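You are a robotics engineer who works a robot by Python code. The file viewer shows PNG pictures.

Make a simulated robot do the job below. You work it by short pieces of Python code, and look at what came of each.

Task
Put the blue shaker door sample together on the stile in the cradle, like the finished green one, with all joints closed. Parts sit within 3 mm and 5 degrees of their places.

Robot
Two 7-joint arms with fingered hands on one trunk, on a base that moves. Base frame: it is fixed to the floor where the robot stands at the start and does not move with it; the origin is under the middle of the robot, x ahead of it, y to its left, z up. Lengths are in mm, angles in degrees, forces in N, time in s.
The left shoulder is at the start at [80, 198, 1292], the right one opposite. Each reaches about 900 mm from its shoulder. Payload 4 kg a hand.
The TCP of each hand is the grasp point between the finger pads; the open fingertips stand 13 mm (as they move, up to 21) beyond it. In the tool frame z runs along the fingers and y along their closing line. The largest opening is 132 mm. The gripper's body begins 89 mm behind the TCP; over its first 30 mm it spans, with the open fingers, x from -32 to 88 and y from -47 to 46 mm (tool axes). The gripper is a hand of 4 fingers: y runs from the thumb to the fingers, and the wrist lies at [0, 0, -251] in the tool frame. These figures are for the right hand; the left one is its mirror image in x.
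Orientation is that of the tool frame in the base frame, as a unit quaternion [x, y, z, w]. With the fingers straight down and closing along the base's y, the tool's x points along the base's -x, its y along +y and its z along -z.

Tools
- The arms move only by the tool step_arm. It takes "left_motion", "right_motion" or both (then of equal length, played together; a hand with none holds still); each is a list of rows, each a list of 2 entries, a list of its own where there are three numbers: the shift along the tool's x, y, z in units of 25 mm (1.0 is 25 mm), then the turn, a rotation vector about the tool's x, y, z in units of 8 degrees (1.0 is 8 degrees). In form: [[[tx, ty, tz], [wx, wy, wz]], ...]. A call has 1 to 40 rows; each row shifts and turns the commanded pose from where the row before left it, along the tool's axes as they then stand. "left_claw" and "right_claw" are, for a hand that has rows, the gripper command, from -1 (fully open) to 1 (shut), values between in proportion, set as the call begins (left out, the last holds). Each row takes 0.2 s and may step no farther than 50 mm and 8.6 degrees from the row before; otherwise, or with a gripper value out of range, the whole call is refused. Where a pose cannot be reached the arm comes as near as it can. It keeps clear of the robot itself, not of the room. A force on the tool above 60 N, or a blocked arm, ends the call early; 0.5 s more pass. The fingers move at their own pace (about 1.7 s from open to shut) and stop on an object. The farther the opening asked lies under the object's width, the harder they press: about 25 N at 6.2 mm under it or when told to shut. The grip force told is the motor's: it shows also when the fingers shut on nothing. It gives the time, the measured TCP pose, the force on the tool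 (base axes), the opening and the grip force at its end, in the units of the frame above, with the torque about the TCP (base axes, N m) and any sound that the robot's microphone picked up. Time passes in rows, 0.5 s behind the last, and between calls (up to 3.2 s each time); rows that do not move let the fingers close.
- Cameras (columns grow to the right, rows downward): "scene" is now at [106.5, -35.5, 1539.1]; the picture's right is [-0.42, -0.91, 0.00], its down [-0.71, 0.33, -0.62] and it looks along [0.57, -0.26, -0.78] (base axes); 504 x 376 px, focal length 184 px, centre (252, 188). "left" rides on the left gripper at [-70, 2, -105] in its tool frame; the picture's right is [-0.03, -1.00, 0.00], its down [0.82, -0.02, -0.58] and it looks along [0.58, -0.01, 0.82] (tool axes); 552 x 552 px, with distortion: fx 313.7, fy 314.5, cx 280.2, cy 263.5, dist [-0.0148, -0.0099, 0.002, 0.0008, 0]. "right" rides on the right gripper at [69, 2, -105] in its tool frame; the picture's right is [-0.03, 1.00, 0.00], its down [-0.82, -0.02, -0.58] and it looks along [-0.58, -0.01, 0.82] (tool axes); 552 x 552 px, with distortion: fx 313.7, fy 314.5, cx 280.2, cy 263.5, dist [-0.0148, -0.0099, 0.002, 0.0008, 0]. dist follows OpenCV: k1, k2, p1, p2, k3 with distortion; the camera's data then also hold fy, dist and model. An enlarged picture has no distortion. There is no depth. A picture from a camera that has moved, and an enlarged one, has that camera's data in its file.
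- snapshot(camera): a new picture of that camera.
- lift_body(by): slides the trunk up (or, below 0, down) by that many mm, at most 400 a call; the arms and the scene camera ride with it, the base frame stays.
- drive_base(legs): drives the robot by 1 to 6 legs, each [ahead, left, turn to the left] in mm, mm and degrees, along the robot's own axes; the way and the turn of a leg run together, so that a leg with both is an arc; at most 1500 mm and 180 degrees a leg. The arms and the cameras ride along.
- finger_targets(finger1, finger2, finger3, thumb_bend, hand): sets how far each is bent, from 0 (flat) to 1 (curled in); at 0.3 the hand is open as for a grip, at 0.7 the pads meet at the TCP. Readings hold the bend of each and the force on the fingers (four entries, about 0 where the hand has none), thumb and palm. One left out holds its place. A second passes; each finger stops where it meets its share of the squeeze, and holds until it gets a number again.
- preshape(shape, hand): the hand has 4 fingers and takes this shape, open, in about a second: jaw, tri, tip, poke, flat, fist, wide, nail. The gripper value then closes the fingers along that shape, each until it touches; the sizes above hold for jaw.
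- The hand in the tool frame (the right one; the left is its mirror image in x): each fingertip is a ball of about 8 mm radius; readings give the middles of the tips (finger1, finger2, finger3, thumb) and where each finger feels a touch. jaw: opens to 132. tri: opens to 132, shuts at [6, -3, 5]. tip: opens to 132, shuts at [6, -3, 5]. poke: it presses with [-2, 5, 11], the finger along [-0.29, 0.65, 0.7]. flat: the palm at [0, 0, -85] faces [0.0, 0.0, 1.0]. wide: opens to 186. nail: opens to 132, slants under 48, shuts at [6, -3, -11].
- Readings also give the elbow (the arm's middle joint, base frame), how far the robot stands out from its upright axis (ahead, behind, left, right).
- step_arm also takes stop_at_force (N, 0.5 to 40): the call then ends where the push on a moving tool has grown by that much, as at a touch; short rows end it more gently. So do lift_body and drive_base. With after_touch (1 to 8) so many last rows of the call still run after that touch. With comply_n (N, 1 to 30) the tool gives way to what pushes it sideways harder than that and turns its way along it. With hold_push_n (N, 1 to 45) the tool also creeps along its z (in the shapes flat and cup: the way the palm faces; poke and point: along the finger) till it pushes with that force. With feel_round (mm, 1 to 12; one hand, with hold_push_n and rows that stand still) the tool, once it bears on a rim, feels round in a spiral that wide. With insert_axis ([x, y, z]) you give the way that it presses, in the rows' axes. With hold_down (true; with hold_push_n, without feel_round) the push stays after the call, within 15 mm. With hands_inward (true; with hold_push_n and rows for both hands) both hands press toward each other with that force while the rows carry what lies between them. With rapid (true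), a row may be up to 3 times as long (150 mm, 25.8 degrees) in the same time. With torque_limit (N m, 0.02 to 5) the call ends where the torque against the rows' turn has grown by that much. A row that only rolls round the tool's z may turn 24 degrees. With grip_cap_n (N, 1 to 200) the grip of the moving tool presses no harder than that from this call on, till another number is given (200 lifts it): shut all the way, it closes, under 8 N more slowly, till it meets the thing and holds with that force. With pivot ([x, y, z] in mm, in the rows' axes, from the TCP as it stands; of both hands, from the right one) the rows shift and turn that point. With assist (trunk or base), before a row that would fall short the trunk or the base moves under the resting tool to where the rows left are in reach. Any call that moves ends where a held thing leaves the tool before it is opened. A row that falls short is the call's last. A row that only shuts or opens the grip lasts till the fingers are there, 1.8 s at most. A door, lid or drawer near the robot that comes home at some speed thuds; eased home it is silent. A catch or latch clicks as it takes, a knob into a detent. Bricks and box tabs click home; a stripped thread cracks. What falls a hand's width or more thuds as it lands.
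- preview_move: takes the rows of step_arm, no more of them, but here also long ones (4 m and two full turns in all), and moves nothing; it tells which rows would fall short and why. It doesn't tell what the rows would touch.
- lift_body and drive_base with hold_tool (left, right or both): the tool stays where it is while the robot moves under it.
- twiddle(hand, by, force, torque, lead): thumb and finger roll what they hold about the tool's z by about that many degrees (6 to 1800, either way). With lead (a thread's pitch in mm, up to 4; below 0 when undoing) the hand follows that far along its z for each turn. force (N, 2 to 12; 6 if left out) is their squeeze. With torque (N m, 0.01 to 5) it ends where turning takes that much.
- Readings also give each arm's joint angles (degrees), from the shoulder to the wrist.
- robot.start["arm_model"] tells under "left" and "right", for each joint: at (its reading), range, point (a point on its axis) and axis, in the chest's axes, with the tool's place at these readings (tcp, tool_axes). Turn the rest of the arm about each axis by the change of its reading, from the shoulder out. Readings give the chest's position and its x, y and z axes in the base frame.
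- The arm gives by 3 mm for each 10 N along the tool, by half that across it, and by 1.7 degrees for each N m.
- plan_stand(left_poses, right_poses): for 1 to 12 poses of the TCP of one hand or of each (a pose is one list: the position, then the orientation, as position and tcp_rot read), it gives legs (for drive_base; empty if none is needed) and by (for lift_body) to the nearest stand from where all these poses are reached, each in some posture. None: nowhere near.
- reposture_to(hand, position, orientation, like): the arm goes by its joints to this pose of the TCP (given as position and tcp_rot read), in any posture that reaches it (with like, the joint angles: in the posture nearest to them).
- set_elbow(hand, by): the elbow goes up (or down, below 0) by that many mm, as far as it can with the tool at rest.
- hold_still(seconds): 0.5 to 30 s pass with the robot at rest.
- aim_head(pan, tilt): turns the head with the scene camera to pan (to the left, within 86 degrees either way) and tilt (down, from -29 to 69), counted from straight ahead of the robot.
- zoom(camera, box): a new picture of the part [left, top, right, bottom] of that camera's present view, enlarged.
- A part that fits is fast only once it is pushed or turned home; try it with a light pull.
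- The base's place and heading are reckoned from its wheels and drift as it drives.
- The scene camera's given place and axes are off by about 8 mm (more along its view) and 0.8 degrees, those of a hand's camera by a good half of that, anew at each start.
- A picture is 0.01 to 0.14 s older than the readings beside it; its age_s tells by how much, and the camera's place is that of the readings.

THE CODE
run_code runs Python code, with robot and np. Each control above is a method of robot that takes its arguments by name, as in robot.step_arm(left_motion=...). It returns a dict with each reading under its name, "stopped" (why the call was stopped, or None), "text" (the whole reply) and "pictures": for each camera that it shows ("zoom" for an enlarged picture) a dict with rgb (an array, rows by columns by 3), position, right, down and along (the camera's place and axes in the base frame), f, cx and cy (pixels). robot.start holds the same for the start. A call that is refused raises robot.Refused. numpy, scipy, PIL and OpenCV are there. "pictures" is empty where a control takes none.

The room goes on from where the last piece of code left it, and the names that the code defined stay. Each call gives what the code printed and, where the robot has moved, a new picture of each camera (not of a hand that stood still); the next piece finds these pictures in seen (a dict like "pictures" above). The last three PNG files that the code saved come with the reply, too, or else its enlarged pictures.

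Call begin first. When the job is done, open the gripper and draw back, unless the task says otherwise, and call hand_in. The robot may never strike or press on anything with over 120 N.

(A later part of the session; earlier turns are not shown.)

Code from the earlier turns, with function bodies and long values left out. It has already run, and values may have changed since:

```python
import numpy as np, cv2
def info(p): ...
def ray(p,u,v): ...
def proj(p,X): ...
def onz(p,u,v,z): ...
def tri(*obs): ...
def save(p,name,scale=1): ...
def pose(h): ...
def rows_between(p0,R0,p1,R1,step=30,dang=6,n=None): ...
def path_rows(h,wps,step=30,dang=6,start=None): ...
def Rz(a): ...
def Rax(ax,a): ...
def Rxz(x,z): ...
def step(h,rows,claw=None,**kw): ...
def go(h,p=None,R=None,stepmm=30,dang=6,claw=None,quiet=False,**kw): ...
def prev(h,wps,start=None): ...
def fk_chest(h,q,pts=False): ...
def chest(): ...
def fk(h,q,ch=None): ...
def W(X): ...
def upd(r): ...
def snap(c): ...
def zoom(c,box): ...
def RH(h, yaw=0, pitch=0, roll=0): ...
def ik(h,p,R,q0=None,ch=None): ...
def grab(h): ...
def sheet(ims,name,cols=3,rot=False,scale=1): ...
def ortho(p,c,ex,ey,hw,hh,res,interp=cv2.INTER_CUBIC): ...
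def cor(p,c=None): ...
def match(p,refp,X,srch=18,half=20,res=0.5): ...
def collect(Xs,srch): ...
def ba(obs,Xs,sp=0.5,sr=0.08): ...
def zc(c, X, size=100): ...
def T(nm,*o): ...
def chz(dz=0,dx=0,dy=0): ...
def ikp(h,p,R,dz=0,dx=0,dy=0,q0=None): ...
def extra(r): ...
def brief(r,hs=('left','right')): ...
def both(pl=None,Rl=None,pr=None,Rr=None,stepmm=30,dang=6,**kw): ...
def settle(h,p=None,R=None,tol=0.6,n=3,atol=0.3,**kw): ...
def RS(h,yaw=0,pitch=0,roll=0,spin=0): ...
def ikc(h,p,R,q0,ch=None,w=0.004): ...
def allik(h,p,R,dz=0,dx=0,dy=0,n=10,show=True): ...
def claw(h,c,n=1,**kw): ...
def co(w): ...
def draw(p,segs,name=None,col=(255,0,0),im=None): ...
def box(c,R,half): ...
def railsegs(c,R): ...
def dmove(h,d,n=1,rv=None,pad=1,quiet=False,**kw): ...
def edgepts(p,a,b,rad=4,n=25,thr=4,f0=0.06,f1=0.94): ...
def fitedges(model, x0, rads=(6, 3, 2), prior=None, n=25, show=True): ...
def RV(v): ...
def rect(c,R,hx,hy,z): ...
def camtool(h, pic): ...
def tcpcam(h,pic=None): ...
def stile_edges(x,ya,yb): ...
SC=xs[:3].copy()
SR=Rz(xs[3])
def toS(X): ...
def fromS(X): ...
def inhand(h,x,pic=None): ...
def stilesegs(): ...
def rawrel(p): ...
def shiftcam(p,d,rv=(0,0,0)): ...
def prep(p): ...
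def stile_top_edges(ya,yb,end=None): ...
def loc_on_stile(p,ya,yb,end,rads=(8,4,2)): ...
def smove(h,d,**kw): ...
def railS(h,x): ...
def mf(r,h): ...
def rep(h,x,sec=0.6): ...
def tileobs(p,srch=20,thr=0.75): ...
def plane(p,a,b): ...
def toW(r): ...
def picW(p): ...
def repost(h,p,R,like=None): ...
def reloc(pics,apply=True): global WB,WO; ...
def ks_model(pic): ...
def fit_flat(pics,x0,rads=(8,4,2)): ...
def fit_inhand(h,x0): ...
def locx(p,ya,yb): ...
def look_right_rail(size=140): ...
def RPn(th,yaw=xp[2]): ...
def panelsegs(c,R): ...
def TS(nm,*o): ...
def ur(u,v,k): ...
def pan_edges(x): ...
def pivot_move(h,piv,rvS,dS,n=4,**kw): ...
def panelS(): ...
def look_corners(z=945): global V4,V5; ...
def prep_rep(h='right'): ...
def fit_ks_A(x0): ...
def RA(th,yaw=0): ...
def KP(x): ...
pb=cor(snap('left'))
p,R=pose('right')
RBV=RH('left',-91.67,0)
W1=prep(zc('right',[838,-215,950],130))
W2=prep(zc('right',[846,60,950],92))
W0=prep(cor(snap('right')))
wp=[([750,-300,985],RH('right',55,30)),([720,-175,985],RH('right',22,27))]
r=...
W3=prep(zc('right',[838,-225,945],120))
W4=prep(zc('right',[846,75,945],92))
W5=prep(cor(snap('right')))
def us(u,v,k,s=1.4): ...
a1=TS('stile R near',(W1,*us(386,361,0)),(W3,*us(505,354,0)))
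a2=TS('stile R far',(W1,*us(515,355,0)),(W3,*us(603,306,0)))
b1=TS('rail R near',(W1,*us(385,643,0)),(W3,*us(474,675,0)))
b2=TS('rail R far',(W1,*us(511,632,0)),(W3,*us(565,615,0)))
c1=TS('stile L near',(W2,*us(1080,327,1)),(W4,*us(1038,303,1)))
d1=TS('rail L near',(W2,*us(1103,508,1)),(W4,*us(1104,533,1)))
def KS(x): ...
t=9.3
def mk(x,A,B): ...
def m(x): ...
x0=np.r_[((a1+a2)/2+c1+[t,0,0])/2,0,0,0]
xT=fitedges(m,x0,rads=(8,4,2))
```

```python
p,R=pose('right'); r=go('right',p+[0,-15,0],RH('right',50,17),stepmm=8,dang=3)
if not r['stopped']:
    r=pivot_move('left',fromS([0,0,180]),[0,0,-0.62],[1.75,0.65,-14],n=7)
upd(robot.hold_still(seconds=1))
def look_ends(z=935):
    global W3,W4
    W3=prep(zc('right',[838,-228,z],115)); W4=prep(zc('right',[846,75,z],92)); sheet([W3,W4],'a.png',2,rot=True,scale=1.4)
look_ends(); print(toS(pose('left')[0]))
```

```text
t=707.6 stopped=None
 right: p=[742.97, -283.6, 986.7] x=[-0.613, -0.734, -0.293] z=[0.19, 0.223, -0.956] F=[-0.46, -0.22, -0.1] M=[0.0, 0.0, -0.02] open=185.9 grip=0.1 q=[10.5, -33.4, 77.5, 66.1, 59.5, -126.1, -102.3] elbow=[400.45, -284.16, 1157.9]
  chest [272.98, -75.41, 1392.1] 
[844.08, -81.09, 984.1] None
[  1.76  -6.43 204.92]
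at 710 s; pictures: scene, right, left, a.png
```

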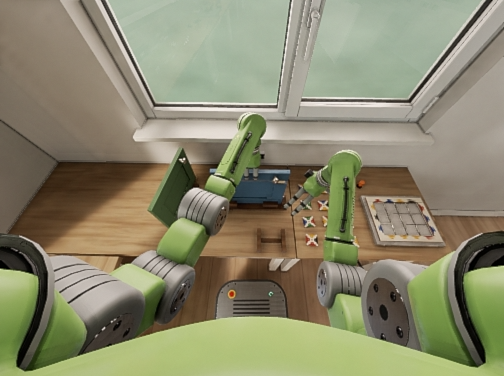

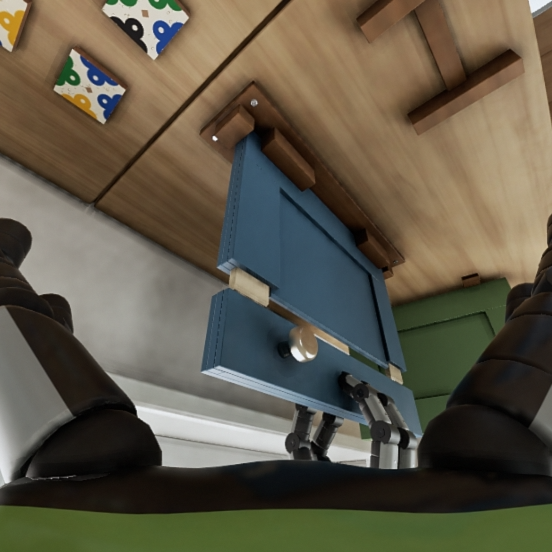

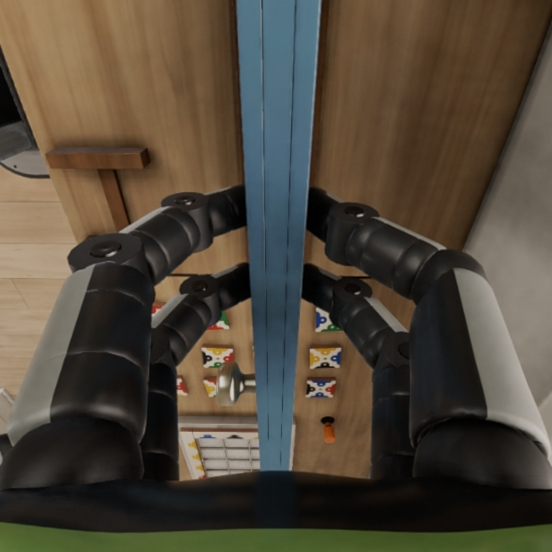

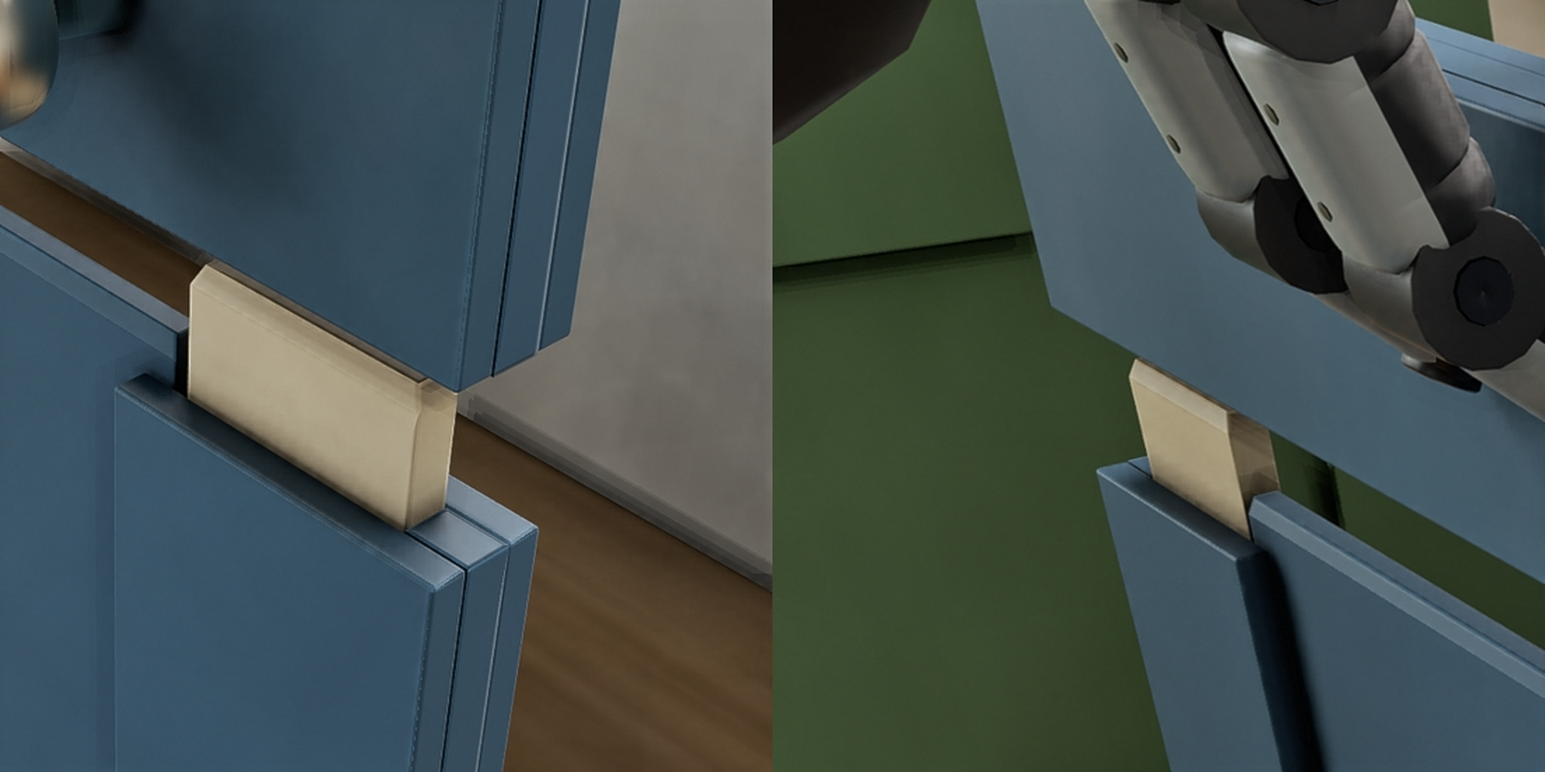

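```python
def lat(V,ra,st,h):
    A=toS(onz(V,*ra,SC[2]+140)); B=toS(onz(V,*st,SC[2]+140+h)); d=(A-toS(V['position'])); d[2]=0; d/=np.linalg.norm(d); e=np.array([-d[1],d[0],0]); df=B-A; df[2]=0
    print('diff',df[:2],'across the view %.2f along'%(df@e),e[:2],' along view %.2f'%(df@d))
lat(W3,us(430,592,0),us(458,392,0),26.2); lat(W3,us(538,528,0),us(570,335,0),26.2); lat(W4,us(1097,468,1),us(1051,305,1),26.2)
```

```text
diff [1.77 0.73] across the view -0.56 along [-0.63  0.77]  along view 1.83
diff [1.16 0.44] across the view -0.33 along [-0.59  0.81]  along view 1.20
diff [0.19 3.15] across the view 0.79 along [-0.95  0.31]  along view 3.05
at 710 s; pictures: none, as the robot has not moved
```

```python
r=pivot_move('left',fromS([0,0,166]),[0,0,-0.15],[0.3,0.2,-1],n=2)
def repL():
    r=upd(robot.hold_still(seconds=0.8)); print('   tcp S',toS(pose('left')[0]),'F',mf(r,'left'),'M',SR.T@r['left_moment'],'open',r['left_opening']); return r
r=smove('left',[0,0,-14],n=20,stop_at_force=4); repL(); look_ends(930)
```

```text
[845.61, -80.61, 983.8] None
d [  0.   0. -14.] -> [844.62, -79.92, 968.7] F [-0.19, -0.05, -2.6] M [-0.04, 0.02, -0.02] None 
   tcp S [  2.57  -4.86 189.72] F [ 0.01  0.21 -2.78] M [ 0.01  0.   -0.02] open 15.2
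at 716 s; pictures: scene, left, a.png
```

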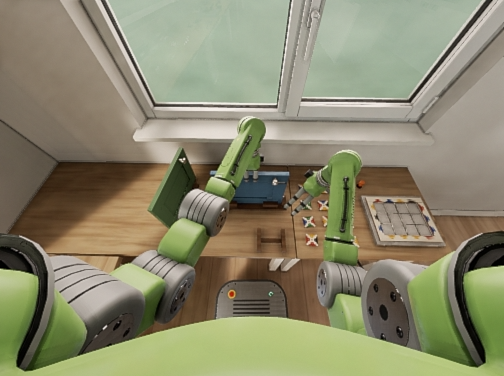

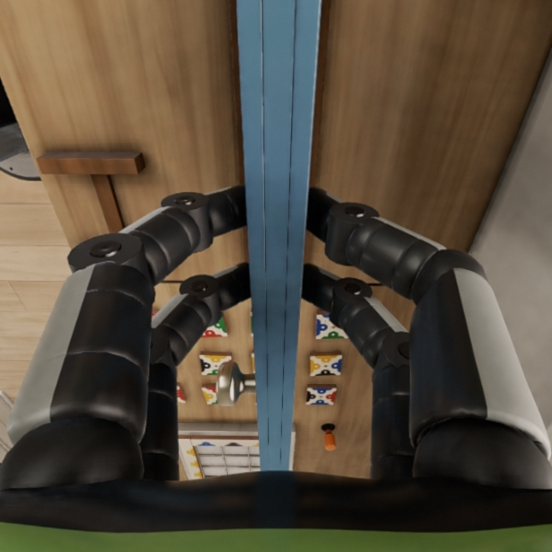

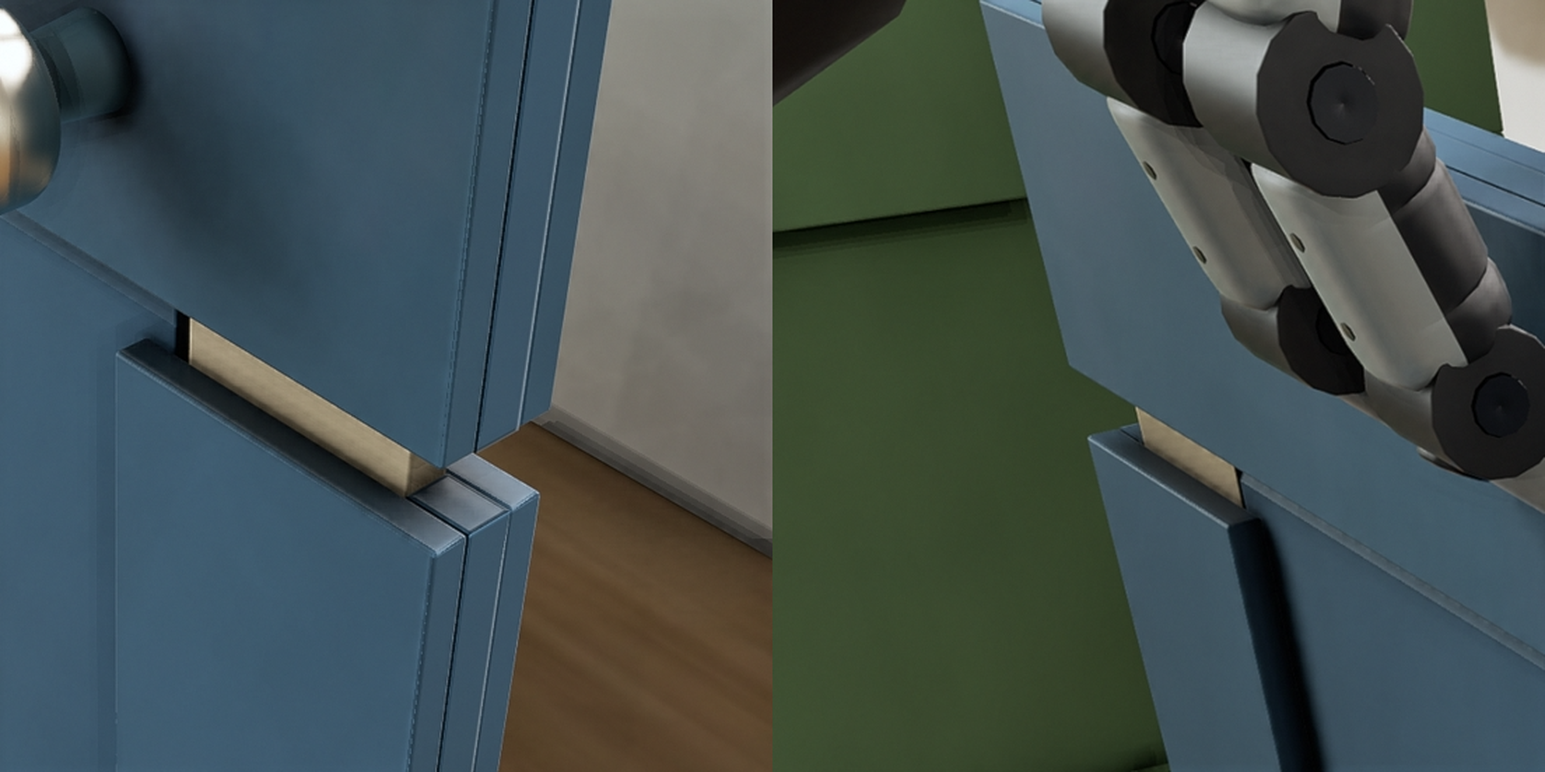

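```python
r=smove('left',[0,0,-15],n=22,stop_at_force=9); repL(); look_ends(925)
```

```text
d [  0.   0. -15.] -> [845.22, -80.7, 956.9] F [0.66, 0.68, 4.8] M [0.04, -0.02, -0.04] None 
   tcp S [  3.06  -5.86 177.52] F [-0.38  0.27  4.41] M [-0.02  0.05 -0.04] open 15.3
at 722 s; pictures: scene, left, a.png
```

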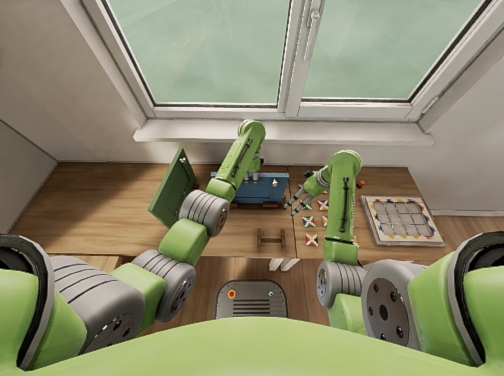

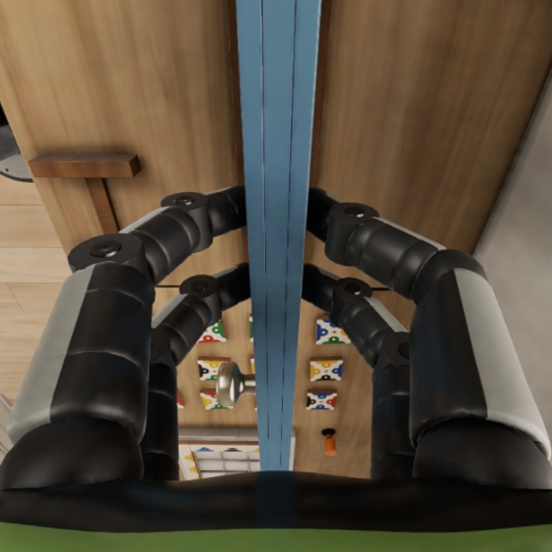

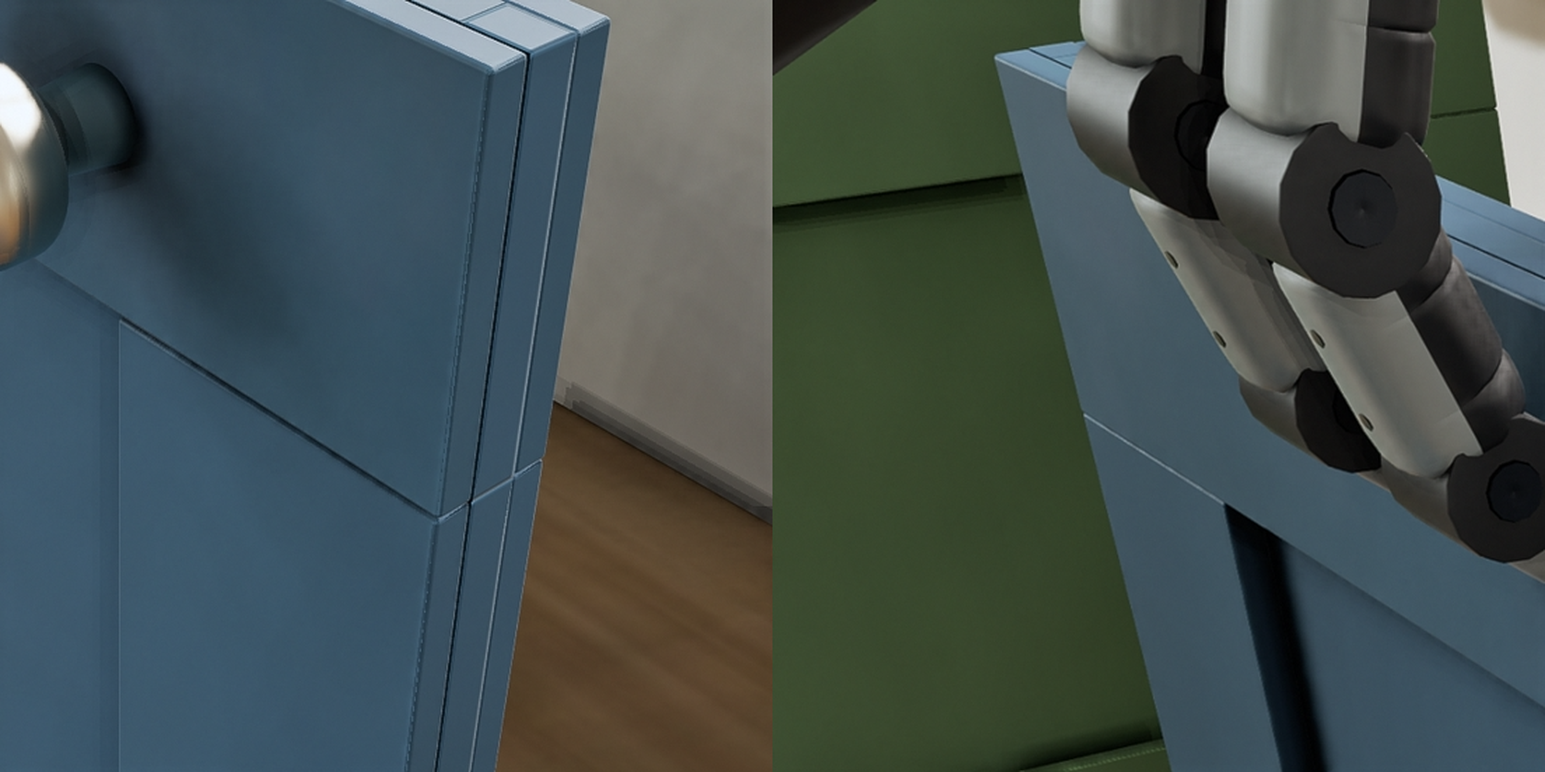

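```python
r=smove('left',[0,0,-5],n=10,stop_at_force=14); repL()
r=smove('left',[0,0,6],n=6); repL()
claw('left',co(60)); r=smove('left',[0,0,70],n=10,stop_at_force=4); upd(robot.hold_still(seconds=1))
X1=zc('right',[838,-225,919],100); X2=zc('right',[846,70,919],92); X3=zc('right',[838,-225,779],92); X4=zc('right',[846,70,779],92)
sheet([X2,X1,X4,X3],'a.png',2,rot=True,scale=1.2)
```

```text
d [ 0.  0. -5.] -> [845.19, -80.61, 957.8] F [-0.84, 0.93, 12.6] M [0.04, 0.05, -0.02] None 
   tcp S [  3.03  -5.76 178.42] F [-0.97  1.26 13.09] M [ 0.04  0.08 -0.01] open 15.7
d [0. 0. 6.] -> [845.07, -80.53, 958.1] F [-1.07, -1.09, 5.7] M [0.03, 0.02, -0.03] None 
   tcp S [  2.52  -5.8  178.72] F [-1.    0.15  4.67] M [0.02 0.05 0.01] open 15.7
left claw 0.09 open 59.7 grip 0.1 tips [[-17.4, 38.2, 4.8], [17.6, 37.8, 5.5], [17.8, -37.7, 4.6], [-17.8, -37.6, 5.1]] ff [0.0, 0.0, 0.1, 0.0, 0.1, 0.0] None 
d [ 0.  0. 70.] -> [844.95, -81.29, 1026.2] F [0.05, 0.22, -0.4] M [0.02, 0.0, 0.04] None
at 734 s; pictures: scene, left, a.png
```

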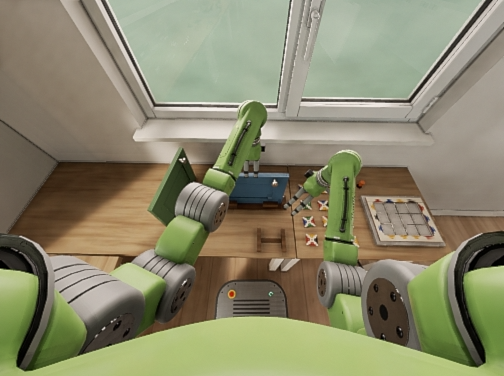

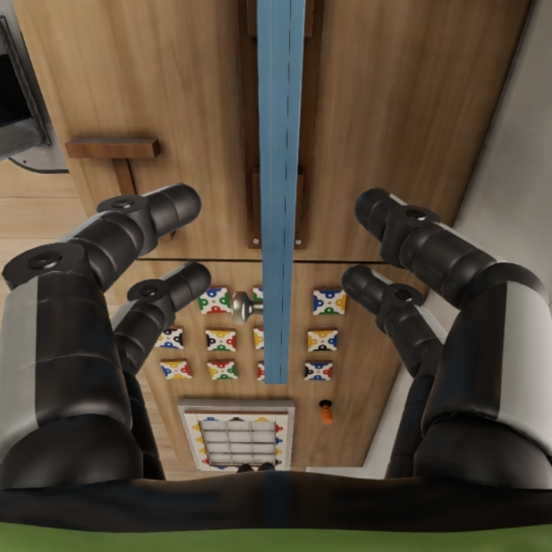

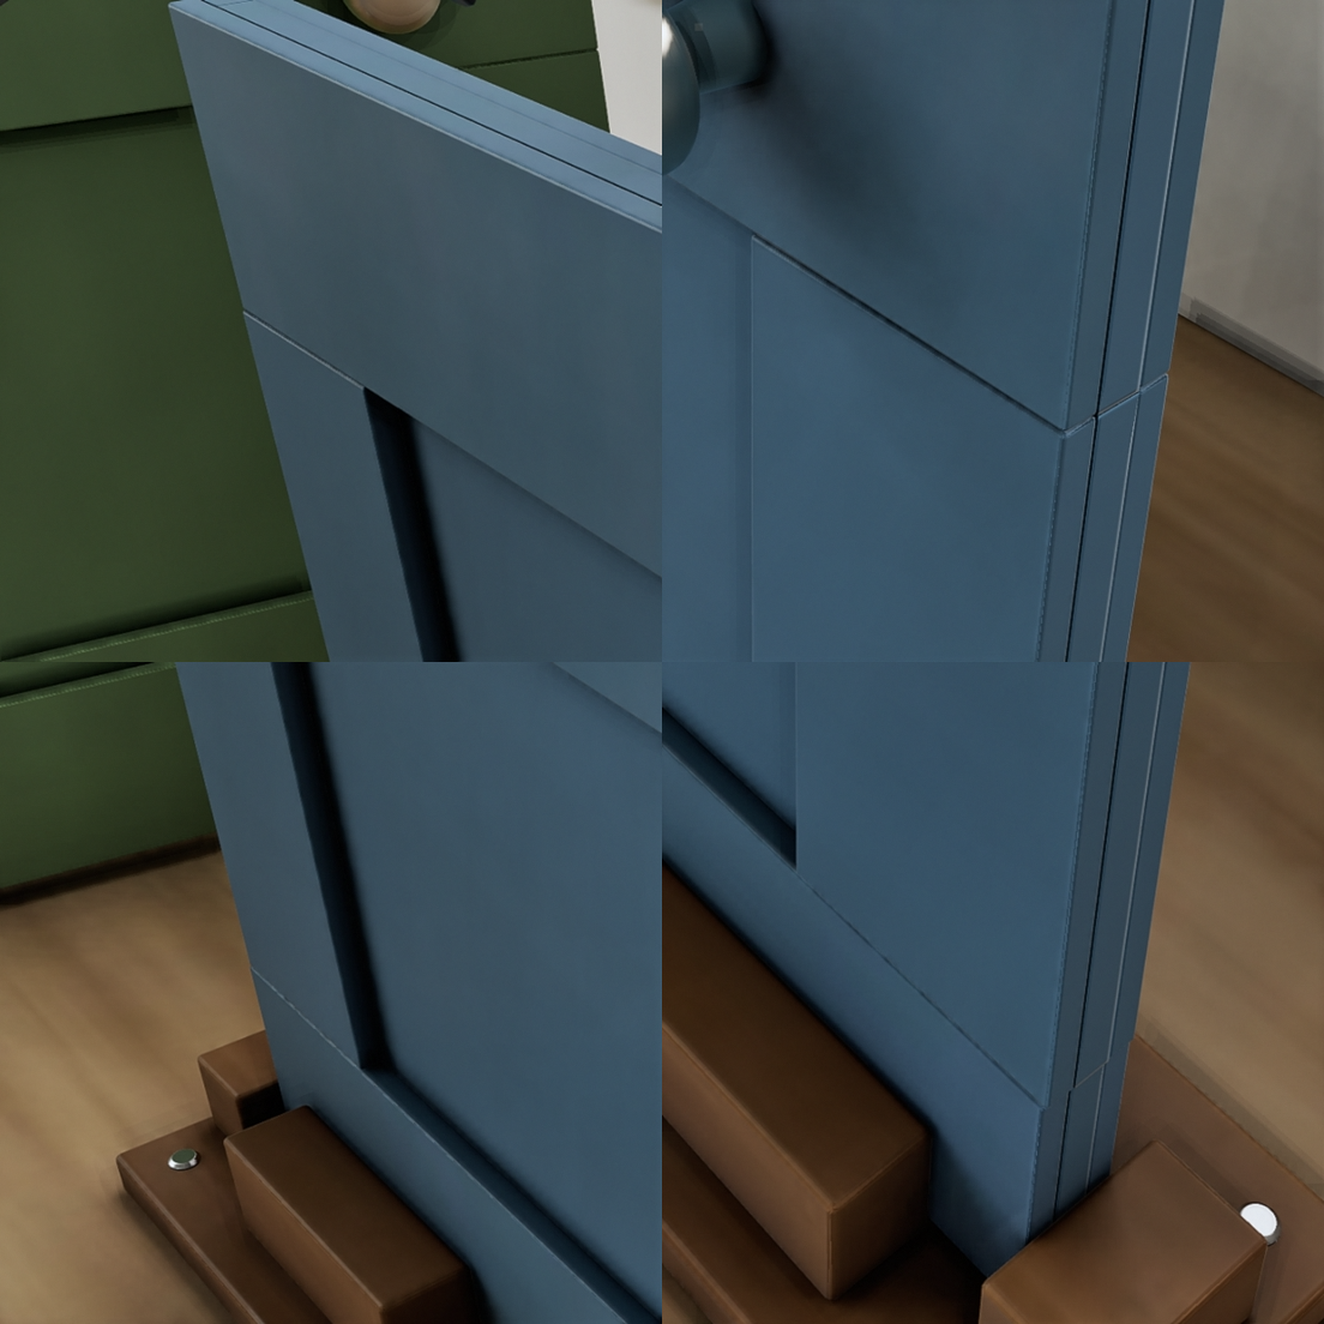

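```python
r=smove('left',[-30,0,15],n=4)
r=upd(robot.drive_base(legs=[[-230,0,0]])); brief(r)
claw('left',-1); upd(robot.preshape(shape='jaw',hand='right'))
r=go('left',[570,40,1010],RH('left',-5,25),stepmm=15,dang=5)
upd(robot.hold_still(seconds=3))
Y1=cor(snap('left')); Y2=cor(snap('right')); Y3=zc('left',[843,-75,860],300)
Y3c=Y3; reloc([Y2],False) if 0 else None
sheet([Y1,Y2,Y3],'a.png',3,rot=True)
Z=zoom('scene',[130,95,450,235]); save(Z,'b.png',2)
```

```text
d [-29.99   0.87  15.  ] -> [813.38, -79.31, 1040.5] F [0.65, -0.15, 0.2] M [0.01, -0.01, 0.02] None 
t=737.7 stopped=None
 left: p=[574.82, -79.42, 1041.7] x=[-0.045, -0.999, -0.004] z=[-0.002, 0.004, -1.0] F=[-0.41, 0.41, -0.1] M=[0.02, -0.01, 0.0] open=60.0 grip=0.0 q=[-23.2, 10.0, 70.7, 25.8, 50.8, -135.7, -108.0] elbow=[297.98, 44.52, 1242.6]
 right: p=[504.09, -283.69, 988.1] x=[-0.615, -0.731, -0.294] z=[0.193, 0.222, -0.956] F=[1.18, -0.64, 0.0] M=[-0.01, 0.01, 0.0] open=185.9 grip=0.0 q=[10.5, -33.4, 77.1, 65.6, 58.6, -124.6, -103.4] elbow=[160.27, -283.95, 1160.5]
  chest [33.66, -75.82, 1398.9] 
left claw -1 open 131.3 grip 0.1 tips [[-17.8, 74.0, 4.5], [17.9, 73.9, 4.8], [17.6, -74.3, 5.7], [-17.7, -73.5, 5.0]] ff [0.0, 0.0, 0.0, 0.0, 0.1, 0.0] None 
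t=744.2 stopped=None
 left: p=[568.54, 38.75, 1010.0] x=[0.903, -0.081, 0.422] z=[0.42, -0.039, -0.907] F=[0.36, -0.22, -0.1] M=[-0.01, 0.04, 0.04] open=131.3 grip=0.1 q=[-11.4, -35.5, 84.2, 58.8, 27.7, -99.3, -53.1] elbow=[168.02, 110.62, 1180.6]
  chest [36.14, -75.42, 1403.2]
at 747 s; pictures: scene, right, left, a.png, b.png
```

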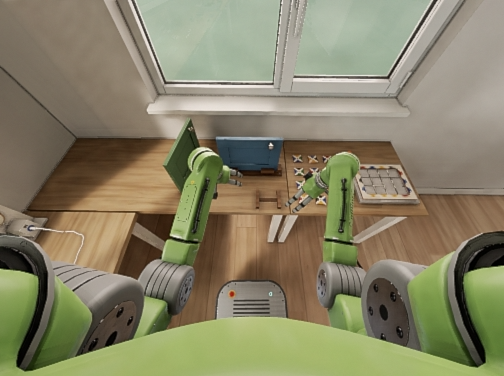

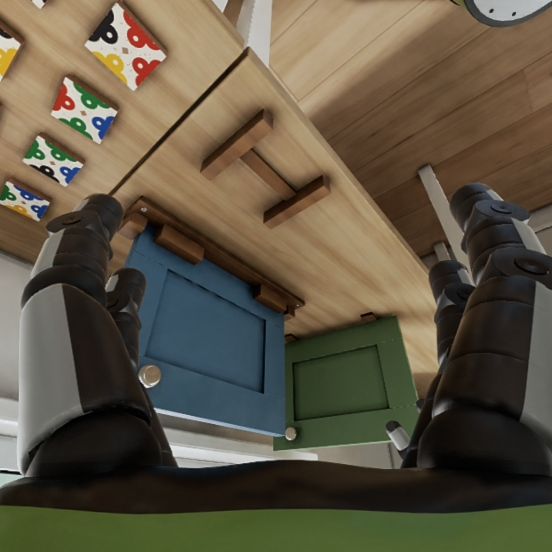

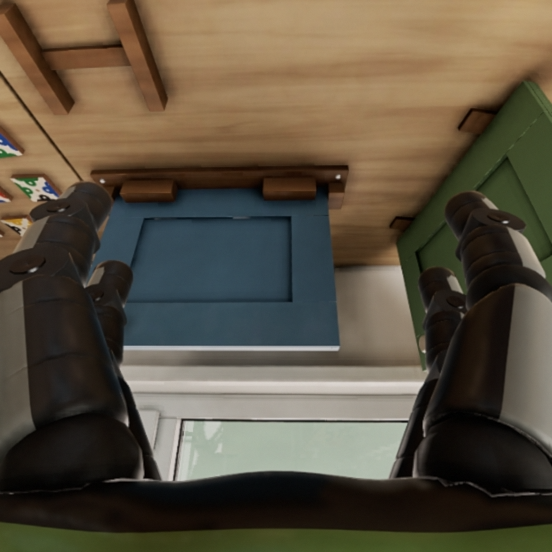

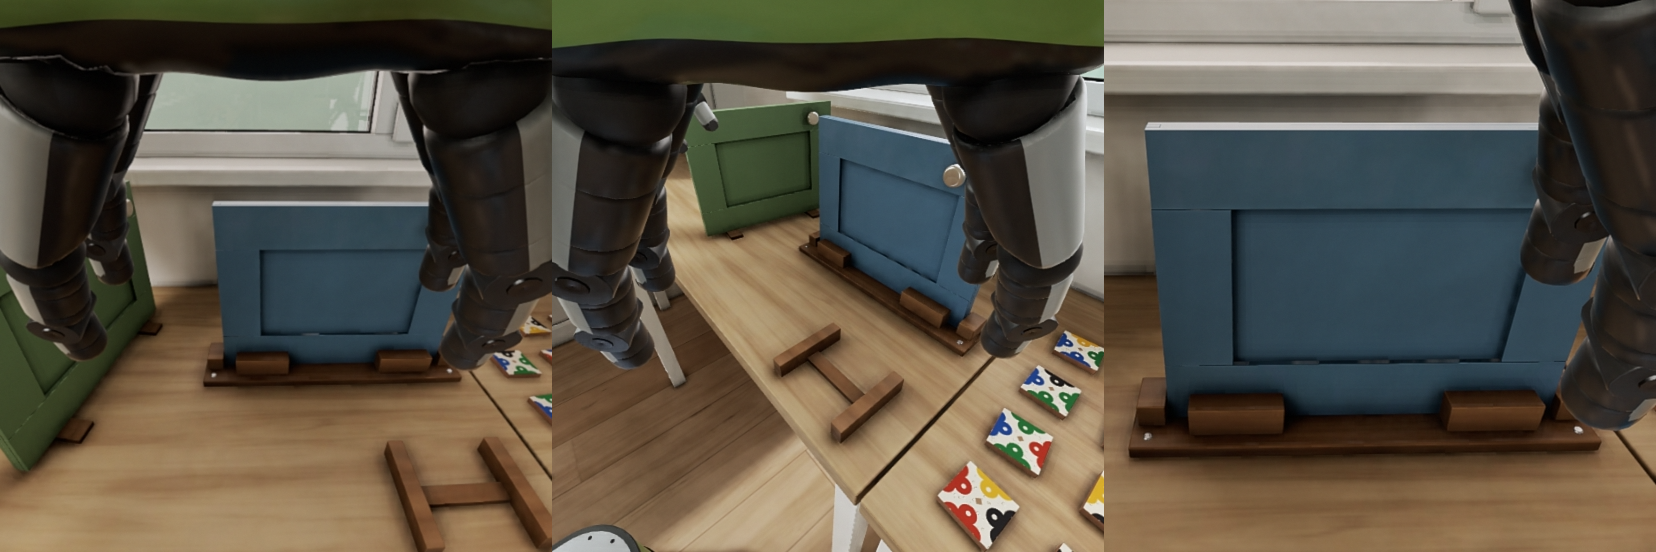

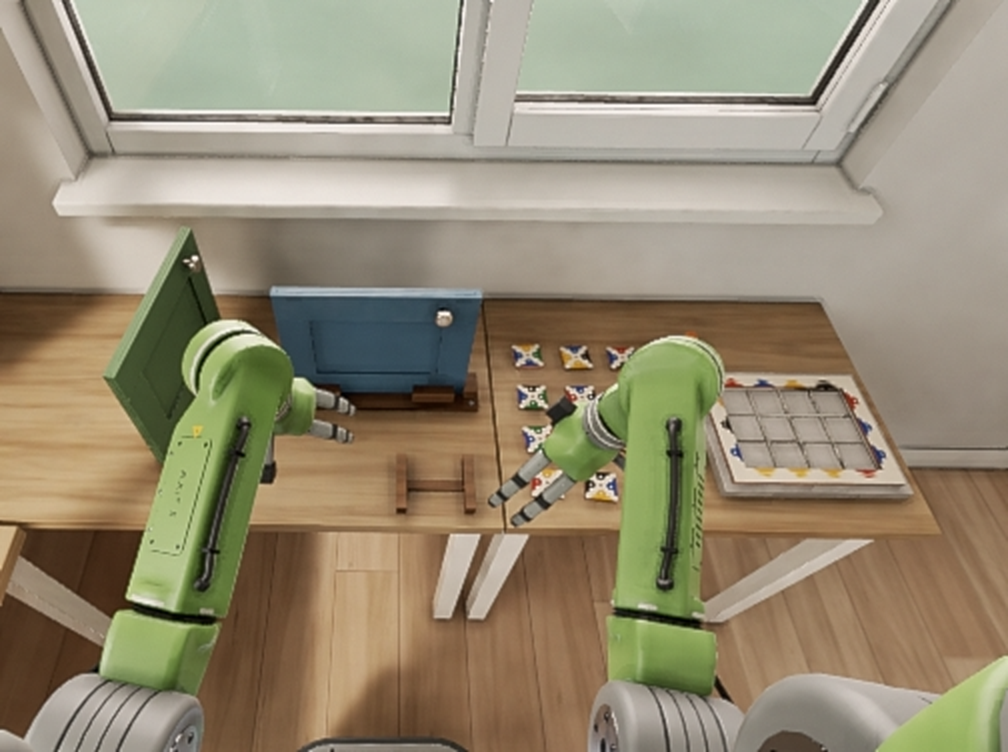

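Request:
hand_in()

```text
Handed in.
```

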